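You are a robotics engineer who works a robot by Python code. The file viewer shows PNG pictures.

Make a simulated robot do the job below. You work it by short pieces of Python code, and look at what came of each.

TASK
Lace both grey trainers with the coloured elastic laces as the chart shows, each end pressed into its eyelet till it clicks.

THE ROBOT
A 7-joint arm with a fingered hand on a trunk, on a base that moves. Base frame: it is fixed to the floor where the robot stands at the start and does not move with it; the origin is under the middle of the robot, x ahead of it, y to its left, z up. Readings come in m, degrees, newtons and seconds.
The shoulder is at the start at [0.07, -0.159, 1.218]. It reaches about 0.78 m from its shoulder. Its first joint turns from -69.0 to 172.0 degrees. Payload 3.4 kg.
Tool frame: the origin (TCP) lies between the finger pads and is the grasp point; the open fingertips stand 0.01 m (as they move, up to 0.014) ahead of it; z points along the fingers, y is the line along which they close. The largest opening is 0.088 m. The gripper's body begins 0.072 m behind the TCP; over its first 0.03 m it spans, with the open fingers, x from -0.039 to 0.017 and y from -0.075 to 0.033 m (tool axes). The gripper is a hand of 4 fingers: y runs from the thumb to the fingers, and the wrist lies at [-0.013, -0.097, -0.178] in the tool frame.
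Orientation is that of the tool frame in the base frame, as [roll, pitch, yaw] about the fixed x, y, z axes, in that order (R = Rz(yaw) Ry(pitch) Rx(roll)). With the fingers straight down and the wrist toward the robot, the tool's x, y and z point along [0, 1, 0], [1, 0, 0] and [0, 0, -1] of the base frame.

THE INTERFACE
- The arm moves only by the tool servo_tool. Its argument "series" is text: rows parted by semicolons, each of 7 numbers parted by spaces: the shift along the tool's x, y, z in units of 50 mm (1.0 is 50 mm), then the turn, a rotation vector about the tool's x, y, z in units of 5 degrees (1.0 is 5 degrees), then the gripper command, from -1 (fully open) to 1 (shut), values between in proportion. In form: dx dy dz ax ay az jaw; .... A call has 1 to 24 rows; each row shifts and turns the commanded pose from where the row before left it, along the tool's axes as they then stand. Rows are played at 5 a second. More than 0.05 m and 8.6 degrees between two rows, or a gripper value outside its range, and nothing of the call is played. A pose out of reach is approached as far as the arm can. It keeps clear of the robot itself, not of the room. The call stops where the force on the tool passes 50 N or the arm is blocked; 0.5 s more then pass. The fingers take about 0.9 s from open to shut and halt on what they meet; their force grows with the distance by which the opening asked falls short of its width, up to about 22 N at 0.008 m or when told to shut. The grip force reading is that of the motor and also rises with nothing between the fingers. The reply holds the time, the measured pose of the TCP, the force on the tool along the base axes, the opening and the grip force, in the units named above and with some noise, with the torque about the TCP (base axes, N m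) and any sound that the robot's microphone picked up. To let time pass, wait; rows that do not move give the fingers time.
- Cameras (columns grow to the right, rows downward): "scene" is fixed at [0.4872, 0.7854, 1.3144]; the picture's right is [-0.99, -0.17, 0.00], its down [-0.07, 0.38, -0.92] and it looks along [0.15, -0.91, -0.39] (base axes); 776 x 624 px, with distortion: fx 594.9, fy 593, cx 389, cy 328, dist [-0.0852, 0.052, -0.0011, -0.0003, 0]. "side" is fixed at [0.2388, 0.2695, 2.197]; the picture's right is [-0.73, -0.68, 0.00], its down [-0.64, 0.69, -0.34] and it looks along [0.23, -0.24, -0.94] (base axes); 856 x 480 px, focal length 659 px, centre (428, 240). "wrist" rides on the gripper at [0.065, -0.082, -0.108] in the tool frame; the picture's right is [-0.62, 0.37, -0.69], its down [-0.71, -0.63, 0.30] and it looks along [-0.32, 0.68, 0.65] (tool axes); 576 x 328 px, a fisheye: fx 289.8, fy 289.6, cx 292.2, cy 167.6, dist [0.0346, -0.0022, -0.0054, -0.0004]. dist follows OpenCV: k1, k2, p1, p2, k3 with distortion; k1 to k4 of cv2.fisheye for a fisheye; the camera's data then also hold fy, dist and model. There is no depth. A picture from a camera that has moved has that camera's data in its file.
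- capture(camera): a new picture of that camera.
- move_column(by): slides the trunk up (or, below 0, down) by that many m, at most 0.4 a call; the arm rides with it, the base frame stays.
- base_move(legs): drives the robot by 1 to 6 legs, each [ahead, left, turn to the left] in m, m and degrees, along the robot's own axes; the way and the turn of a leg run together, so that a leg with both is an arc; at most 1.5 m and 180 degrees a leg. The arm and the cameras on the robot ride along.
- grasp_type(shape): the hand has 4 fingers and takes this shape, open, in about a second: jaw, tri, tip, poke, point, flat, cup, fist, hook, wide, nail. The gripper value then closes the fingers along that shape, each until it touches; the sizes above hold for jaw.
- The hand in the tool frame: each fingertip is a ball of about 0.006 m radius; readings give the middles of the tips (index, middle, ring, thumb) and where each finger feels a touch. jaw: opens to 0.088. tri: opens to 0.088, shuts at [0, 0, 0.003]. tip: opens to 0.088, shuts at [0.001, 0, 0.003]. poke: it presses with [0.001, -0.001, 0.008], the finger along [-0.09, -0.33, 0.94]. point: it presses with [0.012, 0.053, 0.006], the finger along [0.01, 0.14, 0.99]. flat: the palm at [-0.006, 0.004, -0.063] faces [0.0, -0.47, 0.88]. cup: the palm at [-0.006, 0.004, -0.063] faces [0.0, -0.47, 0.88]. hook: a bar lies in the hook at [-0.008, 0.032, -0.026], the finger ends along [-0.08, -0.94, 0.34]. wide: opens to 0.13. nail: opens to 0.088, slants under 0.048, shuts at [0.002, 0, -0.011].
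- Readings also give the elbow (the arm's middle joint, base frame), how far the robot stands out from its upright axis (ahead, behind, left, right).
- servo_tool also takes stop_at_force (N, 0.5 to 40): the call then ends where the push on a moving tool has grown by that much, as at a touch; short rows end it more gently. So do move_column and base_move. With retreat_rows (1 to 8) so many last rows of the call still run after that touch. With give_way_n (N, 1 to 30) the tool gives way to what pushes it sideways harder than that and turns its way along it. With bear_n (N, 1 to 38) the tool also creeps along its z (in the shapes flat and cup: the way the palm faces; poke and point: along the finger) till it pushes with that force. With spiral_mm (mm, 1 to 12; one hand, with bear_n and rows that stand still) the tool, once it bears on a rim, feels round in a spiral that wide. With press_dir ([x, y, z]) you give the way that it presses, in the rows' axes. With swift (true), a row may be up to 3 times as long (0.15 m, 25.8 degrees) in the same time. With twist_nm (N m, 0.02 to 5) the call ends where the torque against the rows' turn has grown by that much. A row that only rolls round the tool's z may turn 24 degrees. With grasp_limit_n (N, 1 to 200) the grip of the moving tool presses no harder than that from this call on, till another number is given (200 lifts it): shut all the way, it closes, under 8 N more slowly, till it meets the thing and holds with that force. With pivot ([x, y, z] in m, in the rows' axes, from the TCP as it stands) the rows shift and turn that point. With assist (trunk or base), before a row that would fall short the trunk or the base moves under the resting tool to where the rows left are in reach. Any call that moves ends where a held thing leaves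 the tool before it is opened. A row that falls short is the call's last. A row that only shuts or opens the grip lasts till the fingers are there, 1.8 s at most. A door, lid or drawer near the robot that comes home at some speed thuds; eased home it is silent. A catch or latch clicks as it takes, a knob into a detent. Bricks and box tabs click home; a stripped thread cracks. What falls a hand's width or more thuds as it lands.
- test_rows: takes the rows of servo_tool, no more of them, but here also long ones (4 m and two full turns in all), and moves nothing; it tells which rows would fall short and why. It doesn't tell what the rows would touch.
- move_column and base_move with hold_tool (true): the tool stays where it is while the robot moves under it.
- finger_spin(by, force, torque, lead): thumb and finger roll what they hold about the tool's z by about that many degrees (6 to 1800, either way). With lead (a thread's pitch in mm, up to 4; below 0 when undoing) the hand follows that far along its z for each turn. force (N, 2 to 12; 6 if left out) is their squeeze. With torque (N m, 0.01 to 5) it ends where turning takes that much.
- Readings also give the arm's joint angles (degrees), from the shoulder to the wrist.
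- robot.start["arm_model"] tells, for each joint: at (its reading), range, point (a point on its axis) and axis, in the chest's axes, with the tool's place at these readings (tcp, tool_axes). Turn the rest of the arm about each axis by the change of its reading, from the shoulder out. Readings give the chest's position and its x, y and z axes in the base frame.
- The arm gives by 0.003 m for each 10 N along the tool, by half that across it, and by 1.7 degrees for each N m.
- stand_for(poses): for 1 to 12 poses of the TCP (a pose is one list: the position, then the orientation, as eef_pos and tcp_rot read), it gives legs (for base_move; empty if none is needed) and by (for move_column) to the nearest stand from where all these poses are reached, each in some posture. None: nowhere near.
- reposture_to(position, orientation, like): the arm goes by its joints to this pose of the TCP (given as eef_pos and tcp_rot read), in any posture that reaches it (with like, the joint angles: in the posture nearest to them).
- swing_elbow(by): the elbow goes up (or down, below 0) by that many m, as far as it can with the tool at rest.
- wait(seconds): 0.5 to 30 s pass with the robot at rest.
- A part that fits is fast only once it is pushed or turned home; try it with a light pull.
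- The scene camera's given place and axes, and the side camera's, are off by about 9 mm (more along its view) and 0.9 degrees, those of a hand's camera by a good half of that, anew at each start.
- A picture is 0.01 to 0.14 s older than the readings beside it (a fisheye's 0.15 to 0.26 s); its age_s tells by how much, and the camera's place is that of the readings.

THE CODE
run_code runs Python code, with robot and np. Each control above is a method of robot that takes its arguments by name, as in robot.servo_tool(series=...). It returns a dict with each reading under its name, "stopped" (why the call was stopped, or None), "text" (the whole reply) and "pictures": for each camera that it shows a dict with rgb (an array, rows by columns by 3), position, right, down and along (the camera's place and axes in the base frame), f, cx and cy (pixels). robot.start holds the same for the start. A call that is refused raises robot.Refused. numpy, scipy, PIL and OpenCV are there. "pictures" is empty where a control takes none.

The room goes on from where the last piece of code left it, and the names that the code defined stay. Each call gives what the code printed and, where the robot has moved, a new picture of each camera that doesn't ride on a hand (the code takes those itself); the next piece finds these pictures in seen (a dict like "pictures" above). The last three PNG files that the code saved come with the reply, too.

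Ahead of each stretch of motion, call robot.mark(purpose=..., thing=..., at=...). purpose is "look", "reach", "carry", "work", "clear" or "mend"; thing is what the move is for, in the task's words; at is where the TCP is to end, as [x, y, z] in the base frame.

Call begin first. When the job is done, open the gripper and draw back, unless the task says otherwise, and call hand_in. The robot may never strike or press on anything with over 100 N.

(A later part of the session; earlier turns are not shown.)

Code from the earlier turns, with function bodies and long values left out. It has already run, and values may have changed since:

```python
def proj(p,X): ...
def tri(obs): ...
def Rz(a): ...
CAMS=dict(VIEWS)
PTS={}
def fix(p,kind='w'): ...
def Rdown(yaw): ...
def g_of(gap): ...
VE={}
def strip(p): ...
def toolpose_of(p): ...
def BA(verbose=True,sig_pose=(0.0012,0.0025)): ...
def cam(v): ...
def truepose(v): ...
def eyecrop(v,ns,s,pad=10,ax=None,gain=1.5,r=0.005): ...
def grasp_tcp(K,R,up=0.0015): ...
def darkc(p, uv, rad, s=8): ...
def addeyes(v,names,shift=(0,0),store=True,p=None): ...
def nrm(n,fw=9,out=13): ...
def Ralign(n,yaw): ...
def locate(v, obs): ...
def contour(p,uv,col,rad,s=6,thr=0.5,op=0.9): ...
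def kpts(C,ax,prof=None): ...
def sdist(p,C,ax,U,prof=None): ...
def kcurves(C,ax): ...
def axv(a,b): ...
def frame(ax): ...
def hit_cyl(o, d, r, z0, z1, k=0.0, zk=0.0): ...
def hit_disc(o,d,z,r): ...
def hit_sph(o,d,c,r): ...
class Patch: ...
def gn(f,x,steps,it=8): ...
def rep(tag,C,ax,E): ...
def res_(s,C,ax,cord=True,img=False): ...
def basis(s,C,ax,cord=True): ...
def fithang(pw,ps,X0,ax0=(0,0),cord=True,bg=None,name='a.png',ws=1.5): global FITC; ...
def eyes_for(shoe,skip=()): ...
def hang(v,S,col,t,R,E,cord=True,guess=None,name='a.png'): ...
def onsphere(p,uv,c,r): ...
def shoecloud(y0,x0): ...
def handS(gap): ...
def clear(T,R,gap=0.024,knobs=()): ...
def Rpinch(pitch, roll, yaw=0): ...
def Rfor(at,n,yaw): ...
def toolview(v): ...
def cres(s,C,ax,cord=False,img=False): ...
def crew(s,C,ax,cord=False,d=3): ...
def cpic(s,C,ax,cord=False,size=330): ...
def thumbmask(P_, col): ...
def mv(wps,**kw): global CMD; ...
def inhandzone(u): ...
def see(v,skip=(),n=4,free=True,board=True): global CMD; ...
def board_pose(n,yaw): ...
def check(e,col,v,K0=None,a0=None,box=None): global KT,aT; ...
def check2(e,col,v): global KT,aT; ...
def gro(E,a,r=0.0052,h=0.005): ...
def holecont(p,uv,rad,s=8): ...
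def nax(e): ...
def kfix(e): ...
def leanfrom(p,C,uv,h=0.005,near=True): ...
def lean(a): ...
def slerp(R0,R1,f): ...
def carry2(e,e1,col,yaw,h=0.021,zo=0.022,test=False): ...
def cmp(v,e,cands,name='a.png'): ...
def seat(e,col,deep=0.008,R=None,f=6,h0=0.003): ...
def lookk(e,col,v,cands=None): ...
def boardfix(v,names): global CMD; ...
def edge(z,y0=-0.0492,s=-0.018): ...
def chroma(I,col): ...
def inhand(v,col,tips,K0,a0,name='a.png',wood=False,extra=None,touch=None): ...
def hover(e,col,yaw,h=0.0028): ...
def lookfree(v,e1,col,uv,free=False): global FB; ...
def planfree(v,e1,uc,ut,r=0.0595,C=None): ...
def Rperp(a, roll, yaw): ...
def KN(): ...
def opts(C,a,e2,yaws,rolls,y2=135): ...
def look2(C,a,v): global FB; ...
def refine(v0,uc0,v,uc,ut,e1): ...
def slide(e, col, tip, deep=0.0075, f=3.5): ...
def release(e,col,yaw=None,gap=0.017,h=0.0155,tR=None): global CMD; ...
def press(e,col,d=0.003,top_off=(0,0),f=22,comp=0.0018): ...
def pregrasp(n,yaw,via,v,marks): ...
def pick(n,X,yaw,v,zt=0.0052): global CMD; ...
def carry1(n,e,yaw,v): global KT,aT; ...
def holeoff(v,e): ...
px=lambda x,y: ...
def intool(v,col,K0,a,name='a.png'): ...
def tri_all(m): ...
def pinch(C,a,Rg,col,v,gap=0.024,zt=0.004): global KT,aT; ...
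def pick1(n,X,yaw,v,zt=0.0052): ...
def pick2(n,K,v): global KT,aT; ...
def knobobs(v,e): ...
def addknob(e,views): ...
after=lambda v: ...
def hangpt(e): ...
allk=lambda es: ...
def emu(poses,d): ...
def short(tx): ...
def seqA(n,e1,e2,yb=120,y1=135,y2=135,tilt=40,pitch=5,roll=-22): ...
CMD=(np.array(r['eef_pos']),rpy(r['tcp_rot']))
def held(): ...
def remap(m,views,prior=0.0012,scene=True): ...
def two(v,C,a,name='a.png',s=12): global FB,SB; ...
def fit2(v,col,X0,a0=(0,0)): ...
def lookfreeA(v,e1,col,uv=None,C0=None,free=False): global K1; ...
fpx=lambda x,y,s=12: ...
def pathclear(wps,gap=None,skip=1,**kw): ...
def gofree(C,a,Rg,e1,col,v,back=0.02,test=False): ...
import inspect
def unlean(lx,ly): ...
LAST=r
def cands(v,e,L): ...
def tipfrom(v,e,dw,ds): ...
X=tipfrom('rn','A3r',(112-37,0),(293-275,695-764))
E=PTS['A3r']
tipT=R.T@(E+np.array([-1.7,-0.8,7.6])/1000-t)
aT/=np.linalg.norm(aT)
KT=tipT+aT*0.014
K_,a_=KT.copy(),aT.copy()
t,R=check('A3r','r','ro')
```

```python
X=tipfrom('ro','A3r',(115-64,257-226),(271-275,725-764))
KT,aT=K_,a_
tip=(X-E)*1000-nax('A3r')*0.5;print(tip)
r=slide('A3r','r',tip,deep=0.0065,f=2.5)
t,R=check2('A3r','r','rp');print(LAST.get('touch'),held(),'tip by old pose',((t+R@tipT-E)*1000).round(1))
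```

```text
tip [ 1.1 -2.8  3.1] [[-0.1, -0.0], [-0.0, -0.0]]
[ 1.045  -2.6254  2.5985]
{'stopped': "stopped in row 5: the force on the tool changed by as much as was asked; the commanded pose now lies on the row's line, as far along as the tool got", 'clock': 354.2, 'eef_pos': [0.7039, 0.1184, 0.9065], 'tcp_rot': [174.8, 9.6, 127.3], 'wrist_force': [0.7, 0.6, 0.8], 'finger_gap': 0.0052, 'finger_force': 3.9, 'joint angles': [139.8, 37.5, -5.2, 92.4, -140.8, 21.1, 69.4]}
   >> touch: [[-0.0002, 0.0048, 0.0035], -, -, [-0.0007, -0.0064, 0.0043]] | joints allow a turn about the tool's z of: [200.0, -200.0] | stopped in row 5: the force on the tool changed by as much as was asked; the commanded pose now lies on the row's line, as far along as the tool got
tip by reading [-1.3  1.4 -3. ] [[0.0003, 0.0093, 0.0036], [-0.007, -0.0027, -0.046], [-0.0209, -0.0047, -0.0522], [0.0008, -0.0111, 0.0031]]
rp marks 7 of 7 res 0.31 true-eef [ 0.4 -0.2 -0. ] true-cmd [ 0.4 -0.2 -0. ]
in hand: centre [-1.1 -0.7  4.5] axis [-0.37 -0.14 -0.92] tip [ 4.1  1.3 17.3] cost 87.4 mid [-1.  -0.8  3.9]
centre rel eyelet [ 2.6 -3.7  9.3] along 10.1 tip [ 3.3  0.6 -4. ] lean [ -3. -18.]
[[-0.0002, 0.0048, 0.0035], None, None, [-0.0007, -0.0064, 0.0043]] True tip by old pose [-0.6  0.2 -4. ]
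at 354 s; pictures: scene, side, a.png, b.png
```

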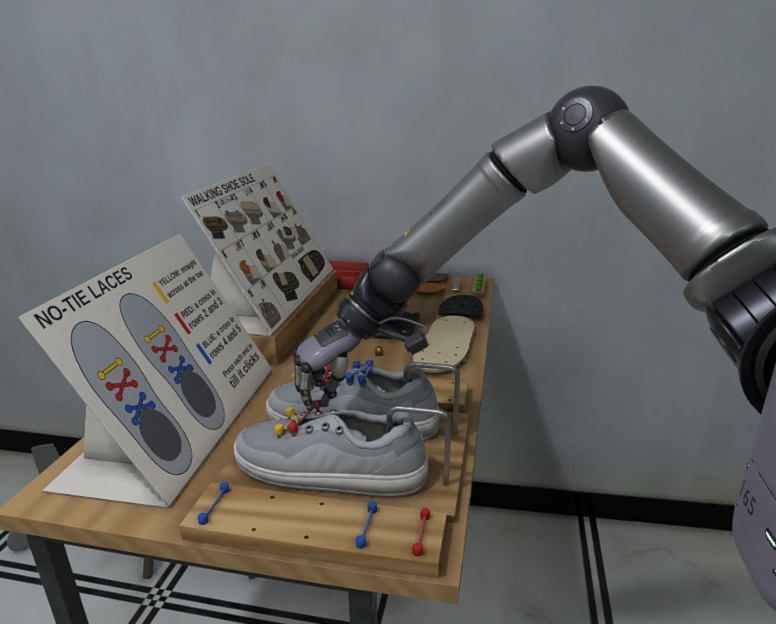

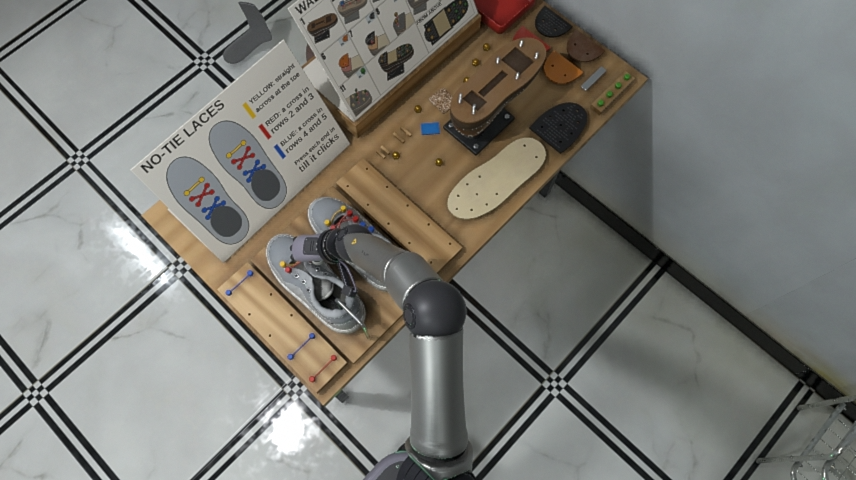

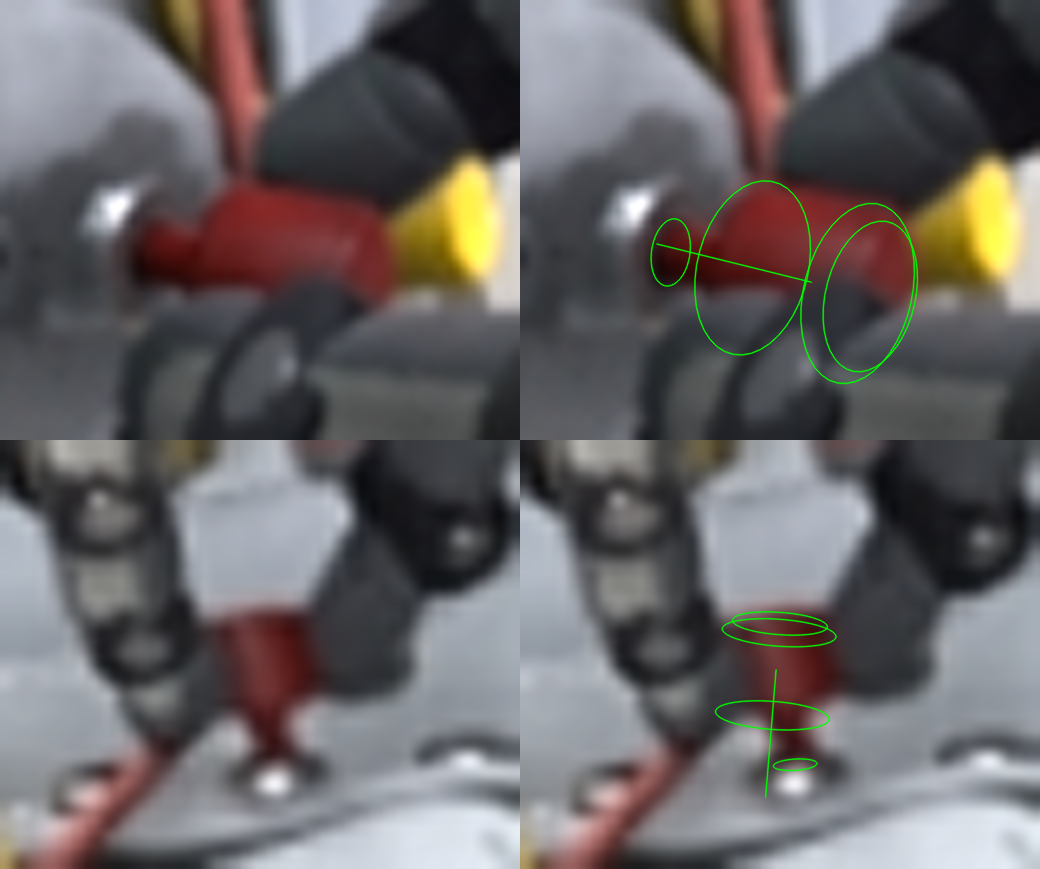

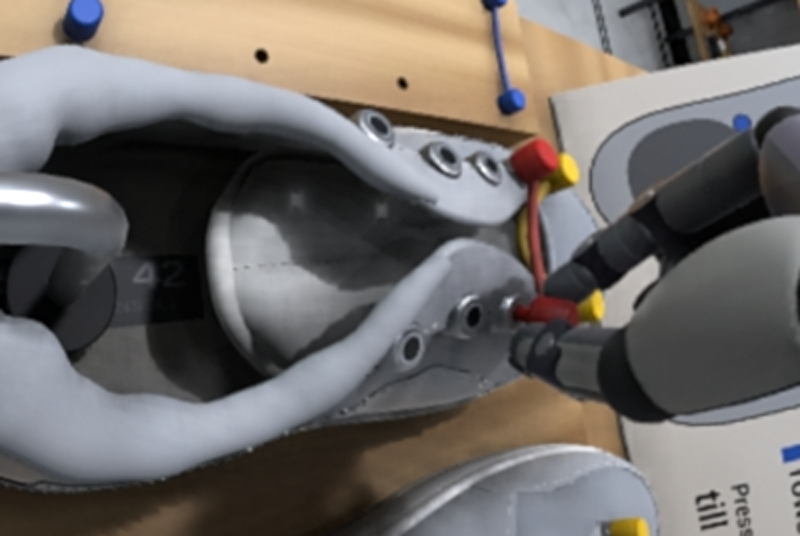

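```python
release('A3r','r',128,tR=(t,R))
lookk('A3r','r','rq')
```

```text
{'stopped': None, 'clock': 355.8, 'eef_pos': [0.7048, 0.1176, 0.908], 'tcp_rot': [174.8, 9.6, 127.3], 'wrist_force': [-0.2, -0.9, 0.1], 'finger_gap': 0.016, 'finger_force': 0.0, 'joint angles': [140.0, 37.4, -5.3, 92.5, -140.8, 21.1, 69.4]}
   >> joints allow a turn about the tool's z of: [200.0, -200.0]
{'stopped': None, 'clock': 357.8, 'eef_pos': [0.7053, 0.1121, 0.9217], 'tcp_rot': [174.0, -14.8, 128.8], 'wrist_force': [-0.2, 0.1, 0.2], 'finger_gap': 0.0124, 'finger_force': 0.1, 'joint angles': [126.6, 33.6, -8.9, 67.5, -139.6, 57.8, 90.2]}
   >> joints allow a turn about the tool's z of: [80.0, -40.0]
{'stopped': None, 'clock': 359.0, 'eef_pos': [0.7055, 0.1119, 0.9215], 'tcp_rot': [174.0, -14.7, 128.8], 'wrist_force': [0.0, 0.5, -0.8], 'finger_gap': 0.0001, 'finger_force': 6.0, 'joint angles': [126.5, 33.5, -8.9, 67.5, -139.5, 57.7, 90.1]}
   >> mean force: [-0.09, 0.18, -0.15] | joints allow a turn about the tool's z of: [80.0, -40.0]
[[0.0008, 0.0045, 0.0035], [-0.0073, -0.0024, -0.0428], [-0.0217, -0.0052, -0.0483], [-0.0003, -0.0045, 0.002]]
rq marks 7 of 7 res 0.14 true-eef [-0.2 -0.   0.4] true-cmd [-0.3 -0.6  0.7]
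at 359 s; pictures: scene, side, b.png, a.png
```

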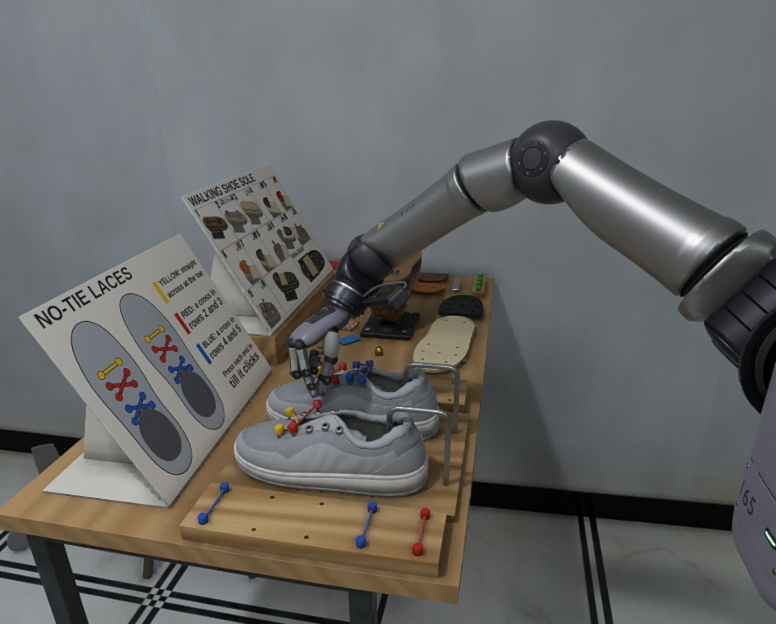

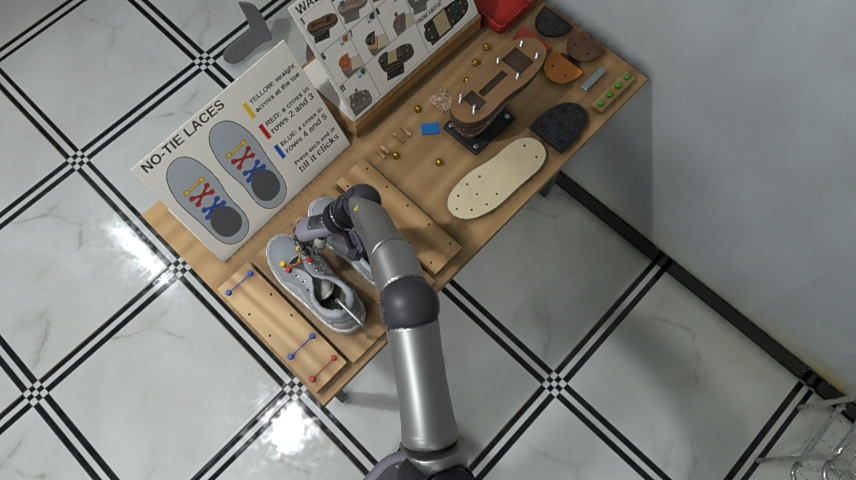

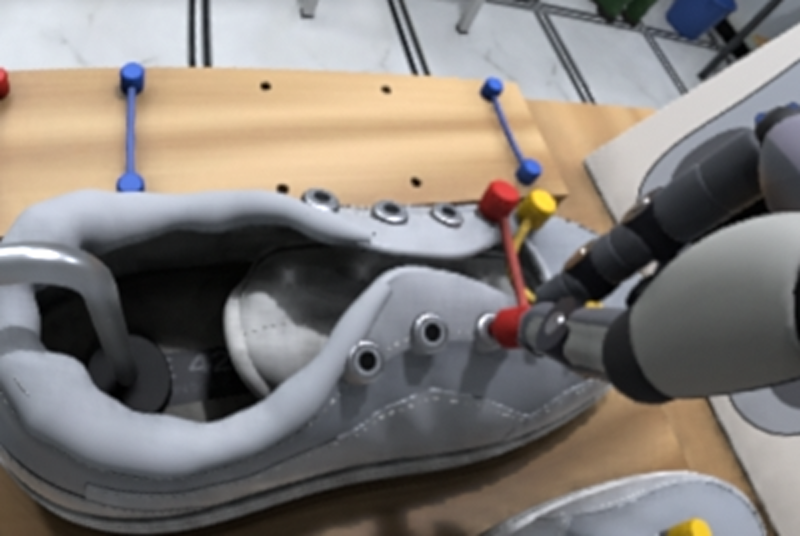

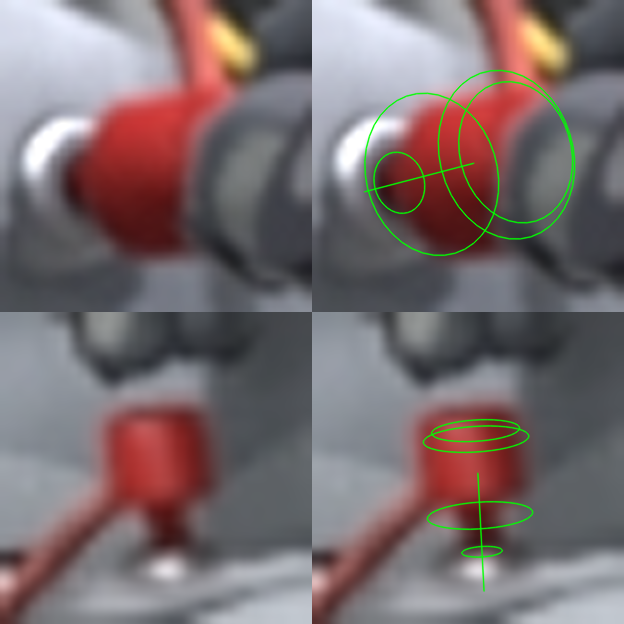

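```python
lookk('A3r','r','rq',cands=[(1,-2,10.5),(1,-1.5,11.2),(1.2,-3,10.5)])
```

```text
at 359 s; pictures: a.png
```

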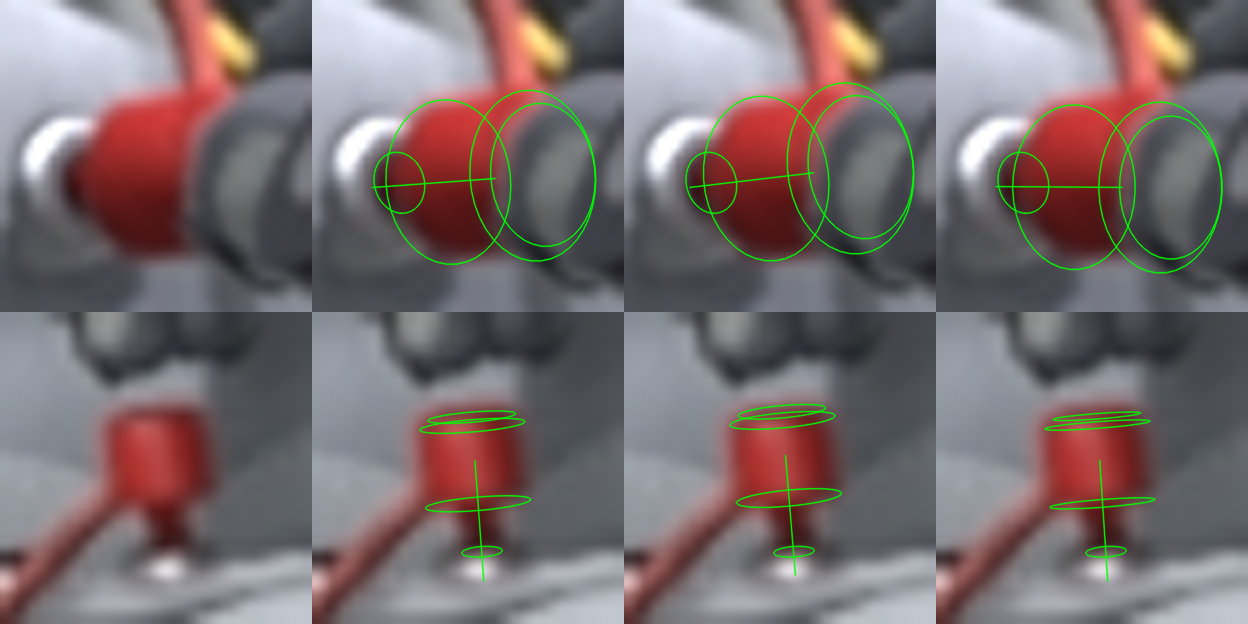

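```python
r=press('A3r','r',top_off=(1.2,-1.5),d=0.003,comp=0.0015);print('snap' in r['text'])
```

```text
{'stopped': None, 'clock': 360.8, 'eef_pos': [0.7037, 0.1157, 0.9114], 'tcp_rot': [173.4, -14.6, 129.0], 'wrist_force': [2.7, -2.8, 14.6], 'finger_gap': 0.0001, 'finger_force': 4.9, 'joint angles': [125.2, 33.8, -8.2, 68.2, -138.3, 56.3, 88.2]}
   >> touch: [[0.0004, 0.0043, 0.0066], -, -, -] | joints allow a turn about the tool's z of: [90.0, -40.0] | heard: snap
TCP above eyelet 19.0 [[0.0008, 0.0045, 0.0035], [-0.0071, -0.0024, -0.0471], [-0.0206, -0.0042, -0.0527], [-0.0003, -0.0045, 0.002]]
True
at 361 s; pictures: scene, side
```

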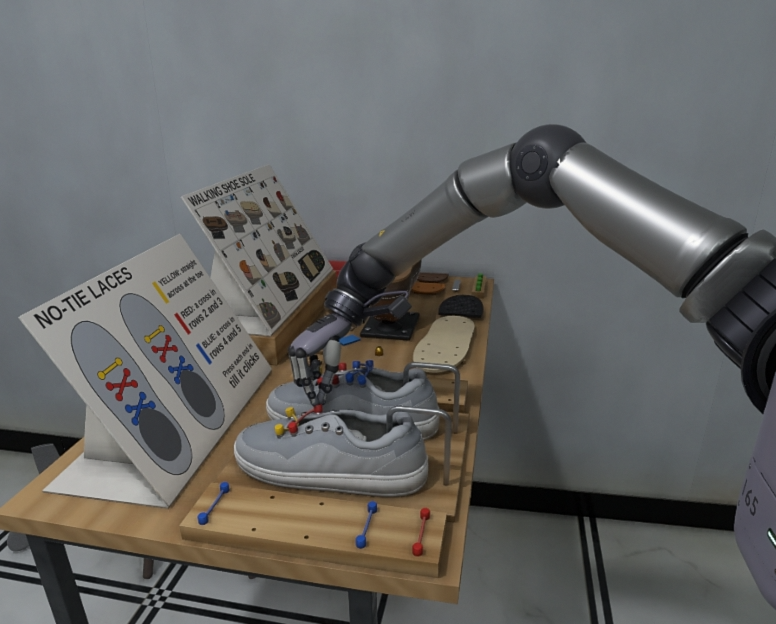

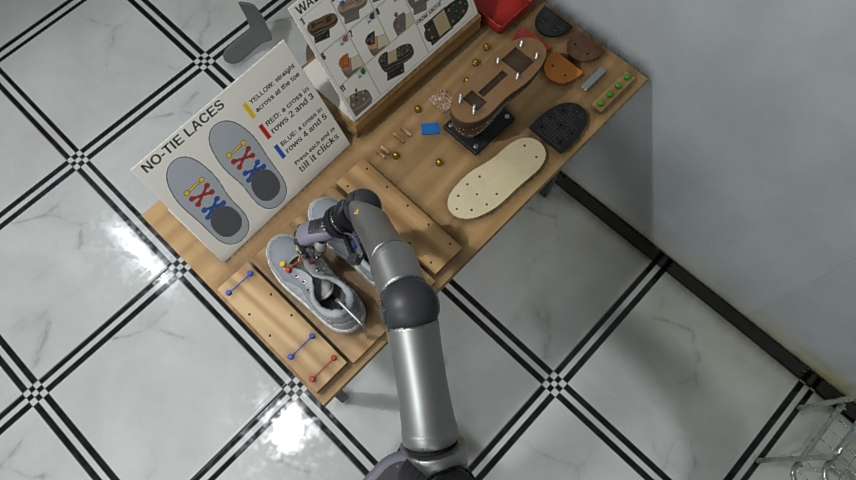

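```python
T,R=CMD;e='A3r';Tb,Rb=board_pose('L40',120)
via=[(T+nax(e)*0.021,R,1.0),(np.r_[0.62*T[0]+0.38*Tb[0],0.45*T[1]+0.55*Tb[1],0.94],slerp(R,Rb,0.7),g_of(0.015))]
wps=via+[(Tb+[0,0,0.045],Rb,g_of(0.024)),(Tb+[0,0,0.02],Rb,g_of(0.024))]
pc=pathclear(wps,skip=6);print(pc)
if not pc: X=pregrasp('L40',120,via,'sa',['L40','L41'])
```

```text
{}
{'stopped': None, 'clock': 364.2, 'eef_pos': [0.5425, 0.2861, 0.8517], 'tcp_rot': [179.8, -0.1, 119.9], 'wrist_force': [0.2, 0.6, -0.2], 'finger_gap': 0.0247, 'finger_force': 0.2, 'joint angles': [139.3, 55.7, 12.9, 137.1, -146.2, -26.8, 77.2]}
   >> joints allow a turn about the tool's z of: [120.0, -160.0]
sa marks 0 of 0 res None true-eef [ 0.6 -0.8 -0. ] true-cmd [ 0.2 -1.   0.3]
L40 [-2.3  1.5] 0.95
L41 [-2.1  0.9] 0.98
res [[0.1, -0.1], [-0.1, 0.1]] true-eef [ 1.5 -0.5  1.3]
knob seen vs map [-0.1 -0.   0. ] 11.13
at 364 s; pictures: scene, side, a.png, b.png
```

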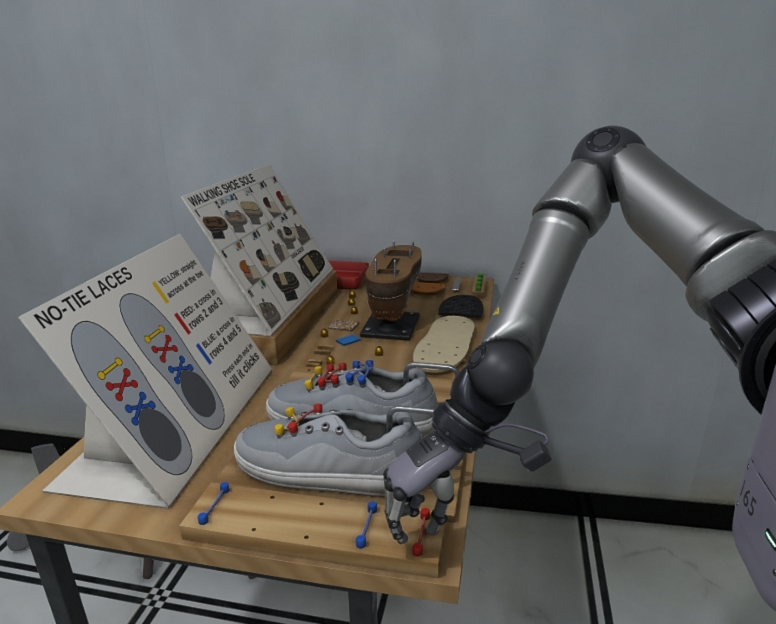

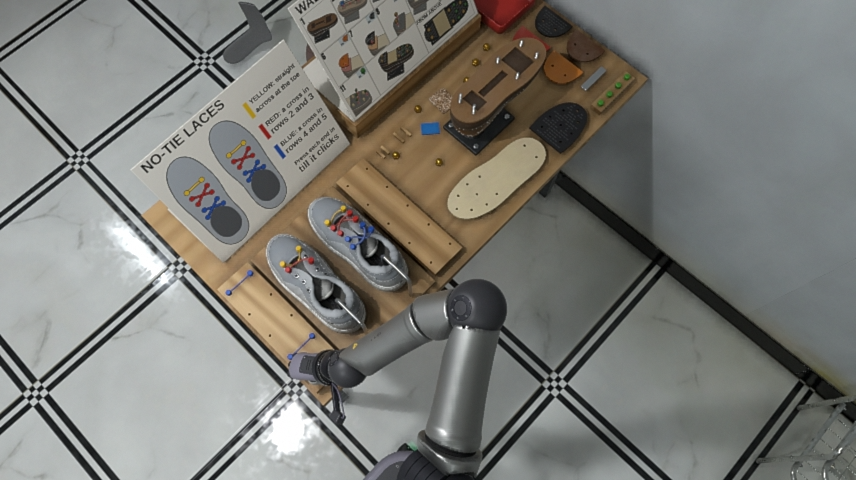

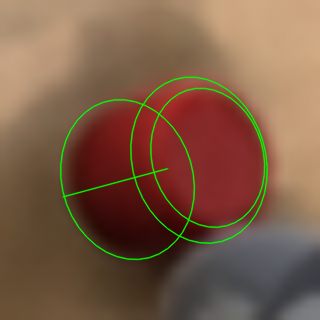

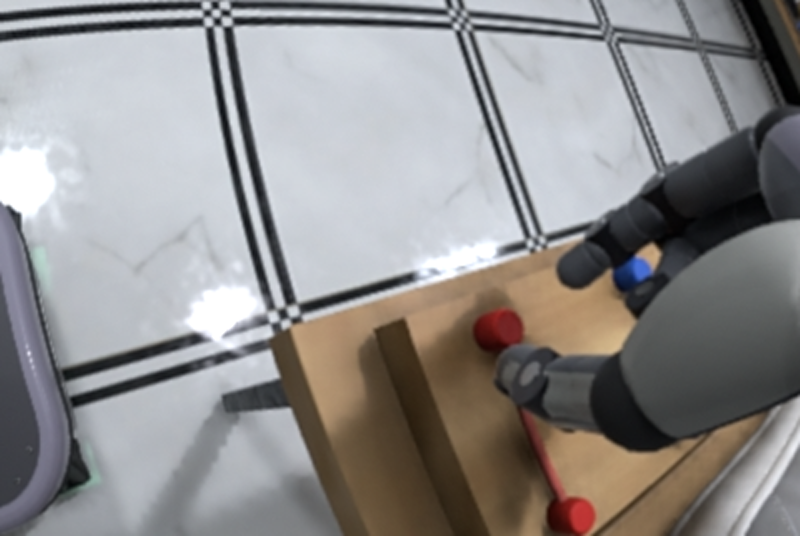

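```python
K=pick1('L40',X+Rdown(120)@[0.0003,0,0],120,'sb',zt=0.0057);print(LAST.get('touch'))
```

```text
{'stopped': None, 'clock': 366.0, 'eef_pos': [0.5424, 0.2872, 0.8319], 'tcp_rot': [179.8, -0.1, 119.9], 'wrist_force': [-0.3, -0.4, 0.8], 'finger_gap': 0.0216, 'finger_force': 0.0, 'joint angles': [130.8, 59.3, 18.0, 135.4, -149.9, -29.4, 75.9]}
   >> touch: [[0.0036, 0.0182, 0.0102], -, -, -] | joints allow a turn about the tool's z of: [120.0, -160.0]
[[0.0006, 0.0165, 0.0039], [-0.0073, -0.0031, -0.0401], [-0.0216, -0.0057, -0.047], [-0.0002, -0.0184, 0.0017]]
knob in tool [-0.6 -0.4  5.4]
[[0.0036, 0.0182, 0.0102], None, None, None]
at 366 s; pictures: scene, side, c.png
```

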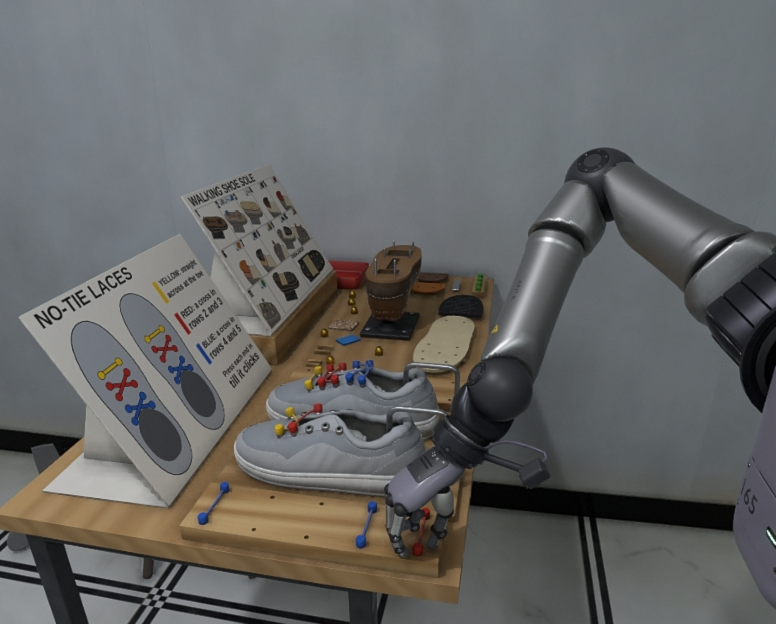

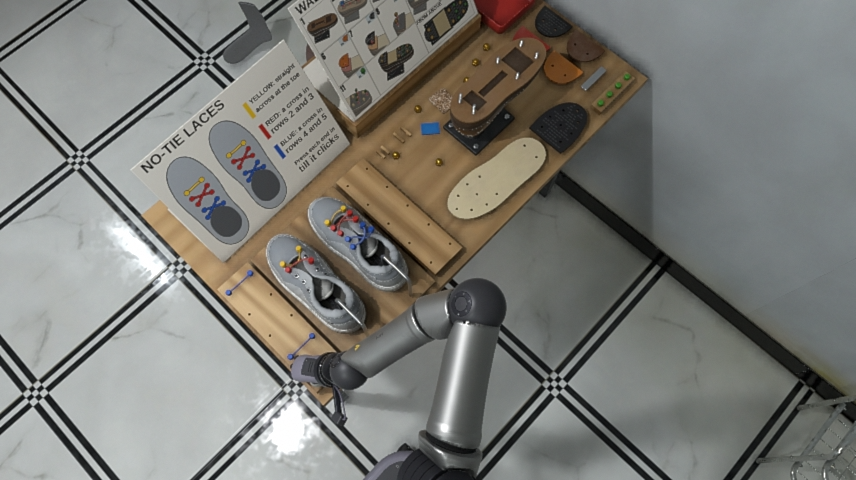

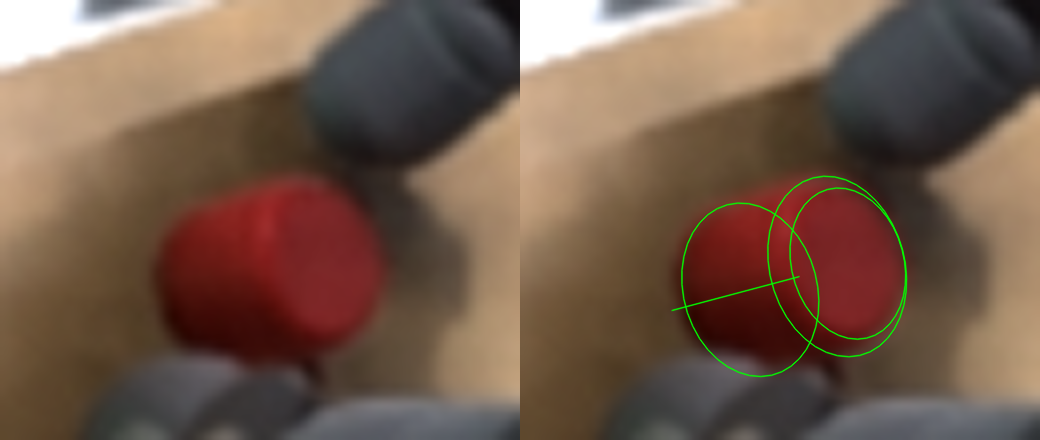

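```python
pick2('L40',np.array([-0.0004,-0.0007,0.0053]),'sc_');print(LAST.get('touch'),held())
```

```text
{'stopped': None, 'clock': 366.8, 'eef_pos': [0.5425, 0.2873, 0.8323], 'tcp_rot': [179.6, -0.1, 119.9], 'wrist_force': [1.1, 0.1, 1.8], 'finger_gap': 0.0069, 'finger_force': 5.1, 'joint angles': [130.9, 59.3, 17.9, 135.4, -149.9, -29.3, 75.9]}
   >> touch: [[0.0006, 0.0063, 0.0064], -, -, [-0.0003, -0.0069, 0.0036]] | joints allow a turn about the tool's z of: [120.0, -160.0]
[[0.001, 0.0092, 0.004], [-0.0073, -0.0031, -0.0401], [-0.0216, -0.0057, -0.047], [-0.0004, -0.0128, 0.0032]] dx -0.0007
in hand: centre [-0.9 -0.4  6.3] axis [ 0.03 -0.01 -1.  ] tip [-1.3 -0.3 20.2] cost 43.3 mid [ 0.1 -0.3  5. ]
[[0.0006, 0.0063, 0.0064], None, None, [-0.0003, -0.0069, 0.0036]] True
at 367 s; pictures: scene, side, c.png
```

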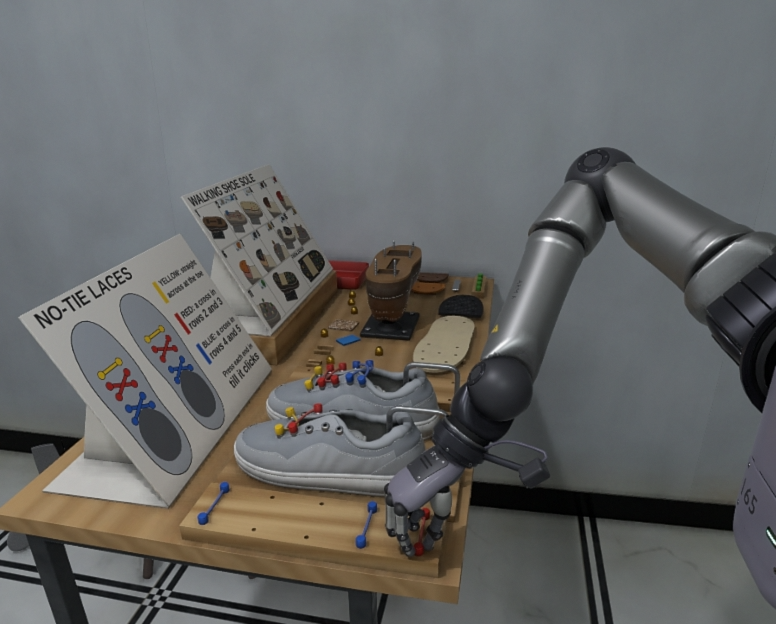

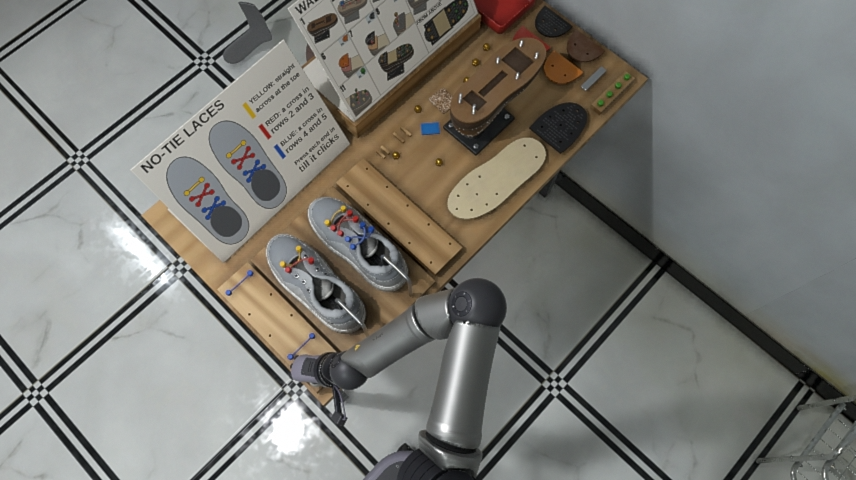

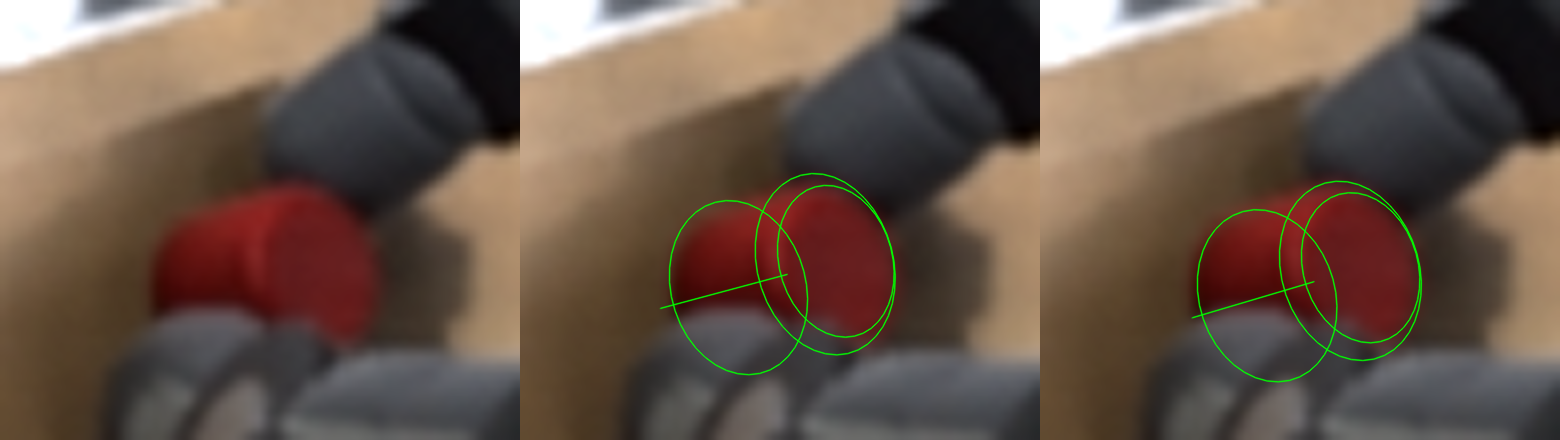

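```python
def carry1t(n,e,yaw):
    E=PTS[e];a=nax(e);Ri=Ralign(a,yaw);sg=1 if n[2]=='1' else -1;so=-1 if e[2]=='r' else 1
    K_=np.array([-0.0003,-0.001,0.0052]);Tg=E+a*0.020-Ri@K_;T,R=CMD
    z=max(0.918,Tg[2]+0.004);out=np.array([E[0]+0.002,E[1]+so*0.05,z])
    wps=[(T+[0,sg*0.001,0.016],R,None),(T+[0,sg*0.03,0.055],R,None),(np.r_[T[0]*0.8+0.2*E[0],T[1]+sg*0.04,0.918],slerp(R,Ri,0.3),None),(out,Ri,None),(Tg,Ri,None)]
    return pathclear(wps,gap=0.01,skip=5),{k:x for k,x in clear(E+a*0.0095-Ri@K_,Ri,0.017,KN()).items() if x<10}
pc=carry1t('L40','A3l',122);print(pc)
if not pc[0]:
    r=carry1('L40','A3l',122,'sd')
    KT=np.array([0.0,-0.0008,0.0054])
    t,R=check('A3l','r','sd');holeoff('sd','A3l');print(LAST.get('touch'),held())
```

```text
({}, {'itip': 1, 'ttip': -1})
{'stopped': None, 'clock': 371.9, 'eef_pos': [0.7063, 0.1708, 0.9162], 'tcp_rot': [-168.0, 10.9, 123.2], 'wrist_force': [0.2, -0.2, -0.3], 'finger_gap': 0.0091, 'finger_force': 5.7, 'joint angles': [134.5, -1.1, -20.4, 92.6, -122.2, 29.6, 85.9]}
   >> touch: [[0.0013, 0.0038, 0.004], -, -, [0.0004, -0.0067, 0.002]] | joints allow a turn about the tool's z of: [40.0, -90.0]
[[0.001, 0.0077, 0.0024], [-0.0062, -0.0021, -0.0482], [-0.0211, -0.0041, -0.0545], [0.0001, -0.0125, 0.0018]]
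sd marks 0 of 0 res None true-eef [-0.7 -1.2 -0.6] true-cmd [-0.3  0.5 -1.8]
in hand: centre [ 0.4 -1.8  4.3] axis [-0.03 -0.01 -1.  ] tip [ 0.8 -1.7 18.3] cost 96.2 mid [ 1.  -1.5  3. ]
centre rel eyelet [ 0.2  6.2 18.4] tip [-0.9  2.8  4.9] lean [ 5. 14.]
hole px [ 0.1 -0.2] contrast 26 off mm [ 0.2 -0.5  0.1]
[[0.0013, 0.0038, 0.004], None, None, [0.0004, -0.0067, 0.002]] True
at 372 s; pictures: scene, side, a.png, b.png
```

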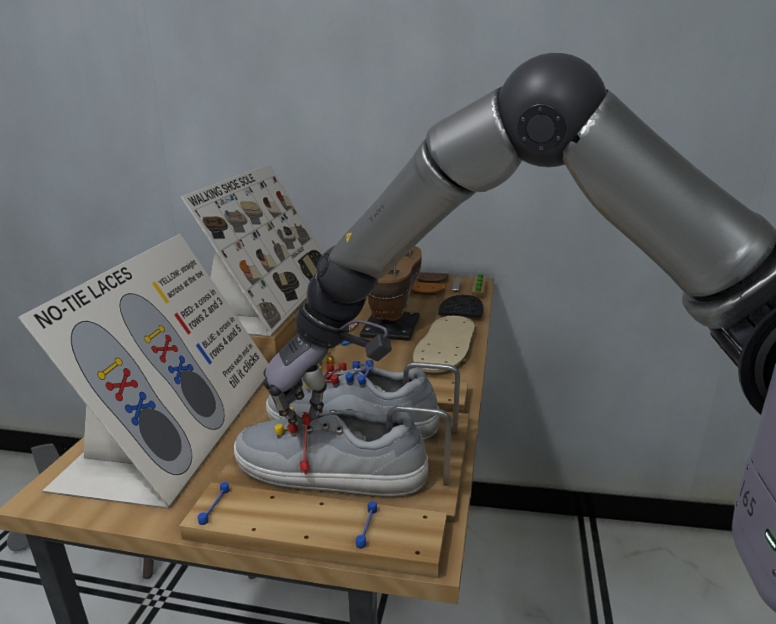

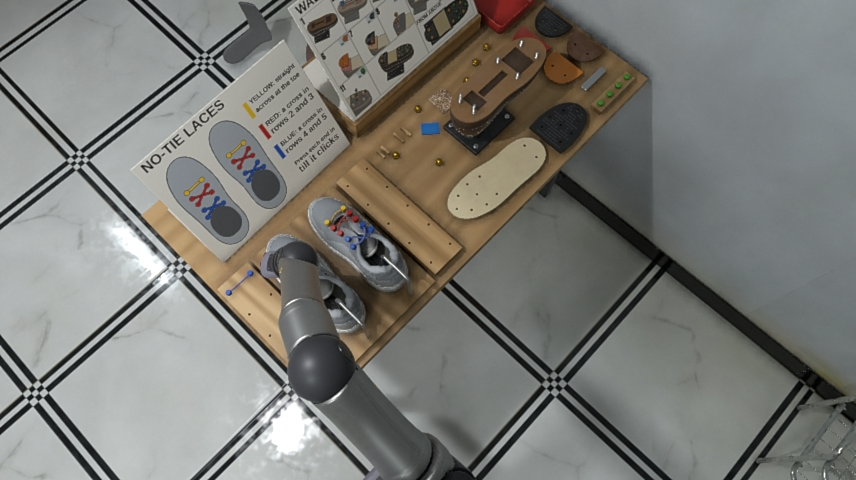

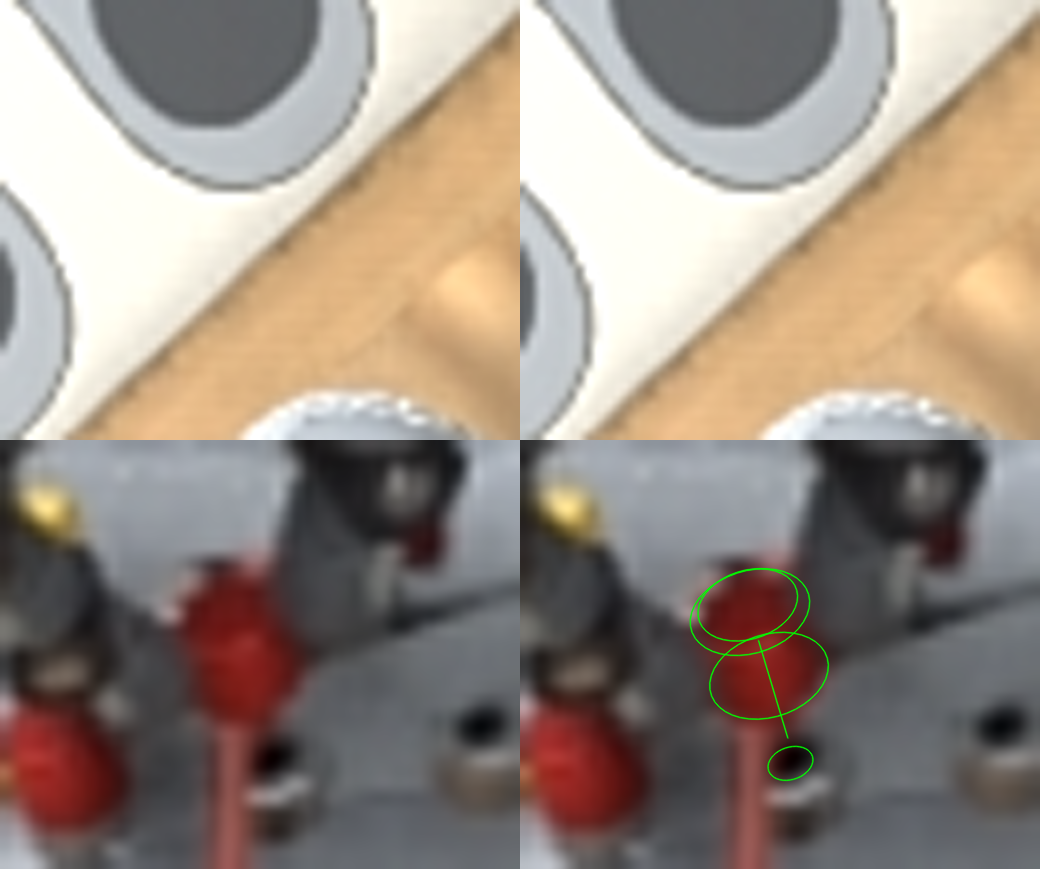

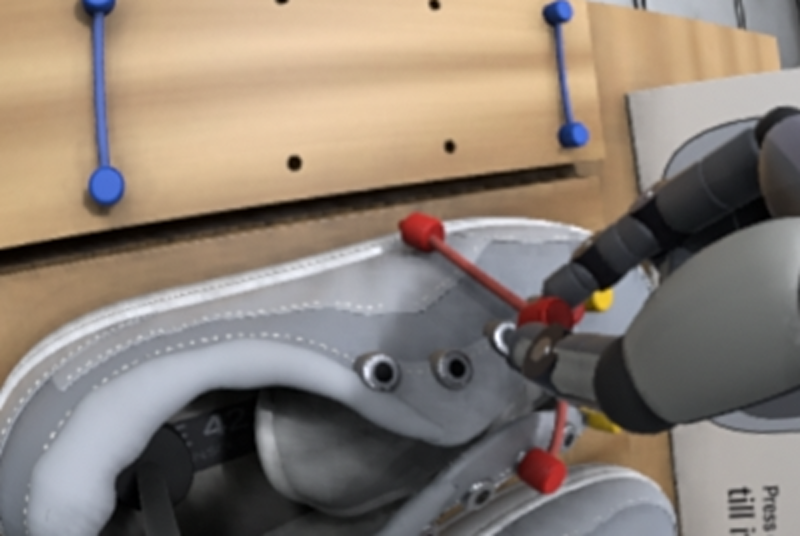

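```python
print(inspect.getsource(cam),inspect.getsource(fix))
VE.pop('sd',None) if False else None
KT=np.array([0.0,-0.0012,0.005]);aT=np.array([0,0,-1.])
t,R=check('A3l','r','ta');holeoff('ta','A3l')
```

```text
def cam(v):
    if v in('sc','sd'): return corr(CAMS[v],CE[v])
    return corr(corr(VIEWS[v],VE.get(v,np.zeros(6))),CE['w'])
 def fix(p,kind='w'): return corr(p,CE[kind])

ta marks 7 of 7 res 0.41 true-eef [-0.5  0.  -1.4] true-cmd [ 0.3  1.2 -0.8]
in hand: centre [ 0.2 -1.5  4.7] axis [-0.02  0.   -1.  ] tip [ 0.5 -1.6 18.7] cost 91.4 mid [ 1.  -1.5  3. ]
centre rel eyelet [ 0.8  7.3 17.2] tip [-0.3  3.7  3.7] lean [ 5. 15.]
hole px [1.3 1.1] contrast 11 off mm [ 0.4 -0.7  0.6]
at 372 s; pictures: a.png, b.png
```

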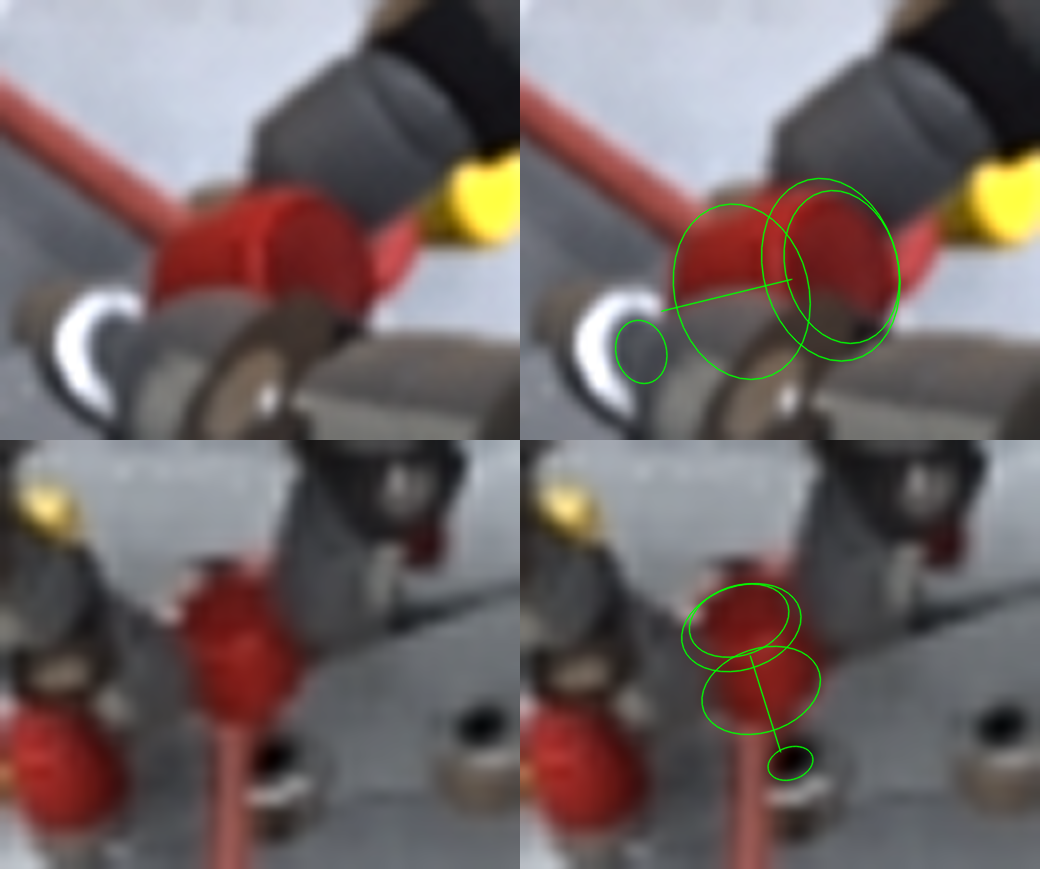

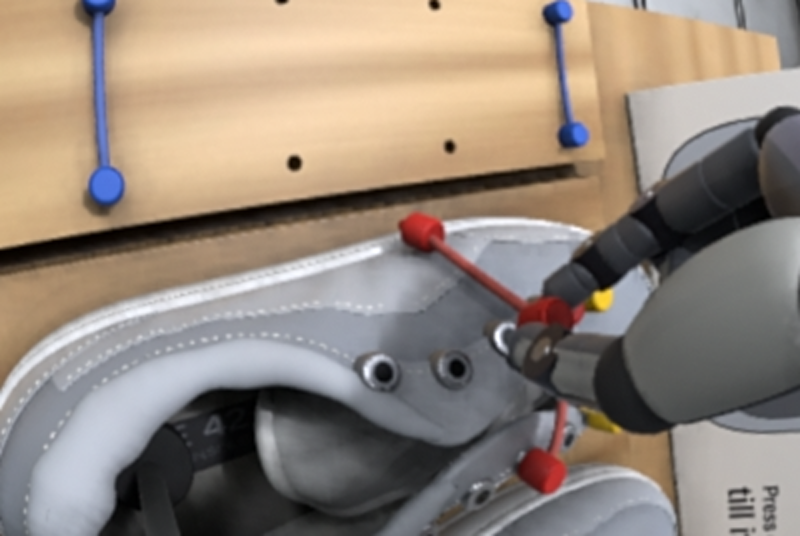

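```python
cands('ta','A3l',[((-0.1,-1.7,4.8),(0,0)),((0.4,-2.4,3.9),(0,0)),((0.4,-2.4,3.9),(0.05,-0.03))])
```

```text
[-0.1 -1.7  4.8] [ 0.  0. -1.] tip [-0.2  3.1  3.7] lean [ 4. 16.]
[ 0.4 -2.4  3.9] [ 0.  0. -1.] tip [-0.9  3.4  4.6] lean [ 4. 16.]
[ 0.4 -2.4  3.9] [ 0.05 -0.03 -1.  ] tip [-0.2  3.   4.7] lean [ 1. 17.]
at 372 s; pictures: a.png
```

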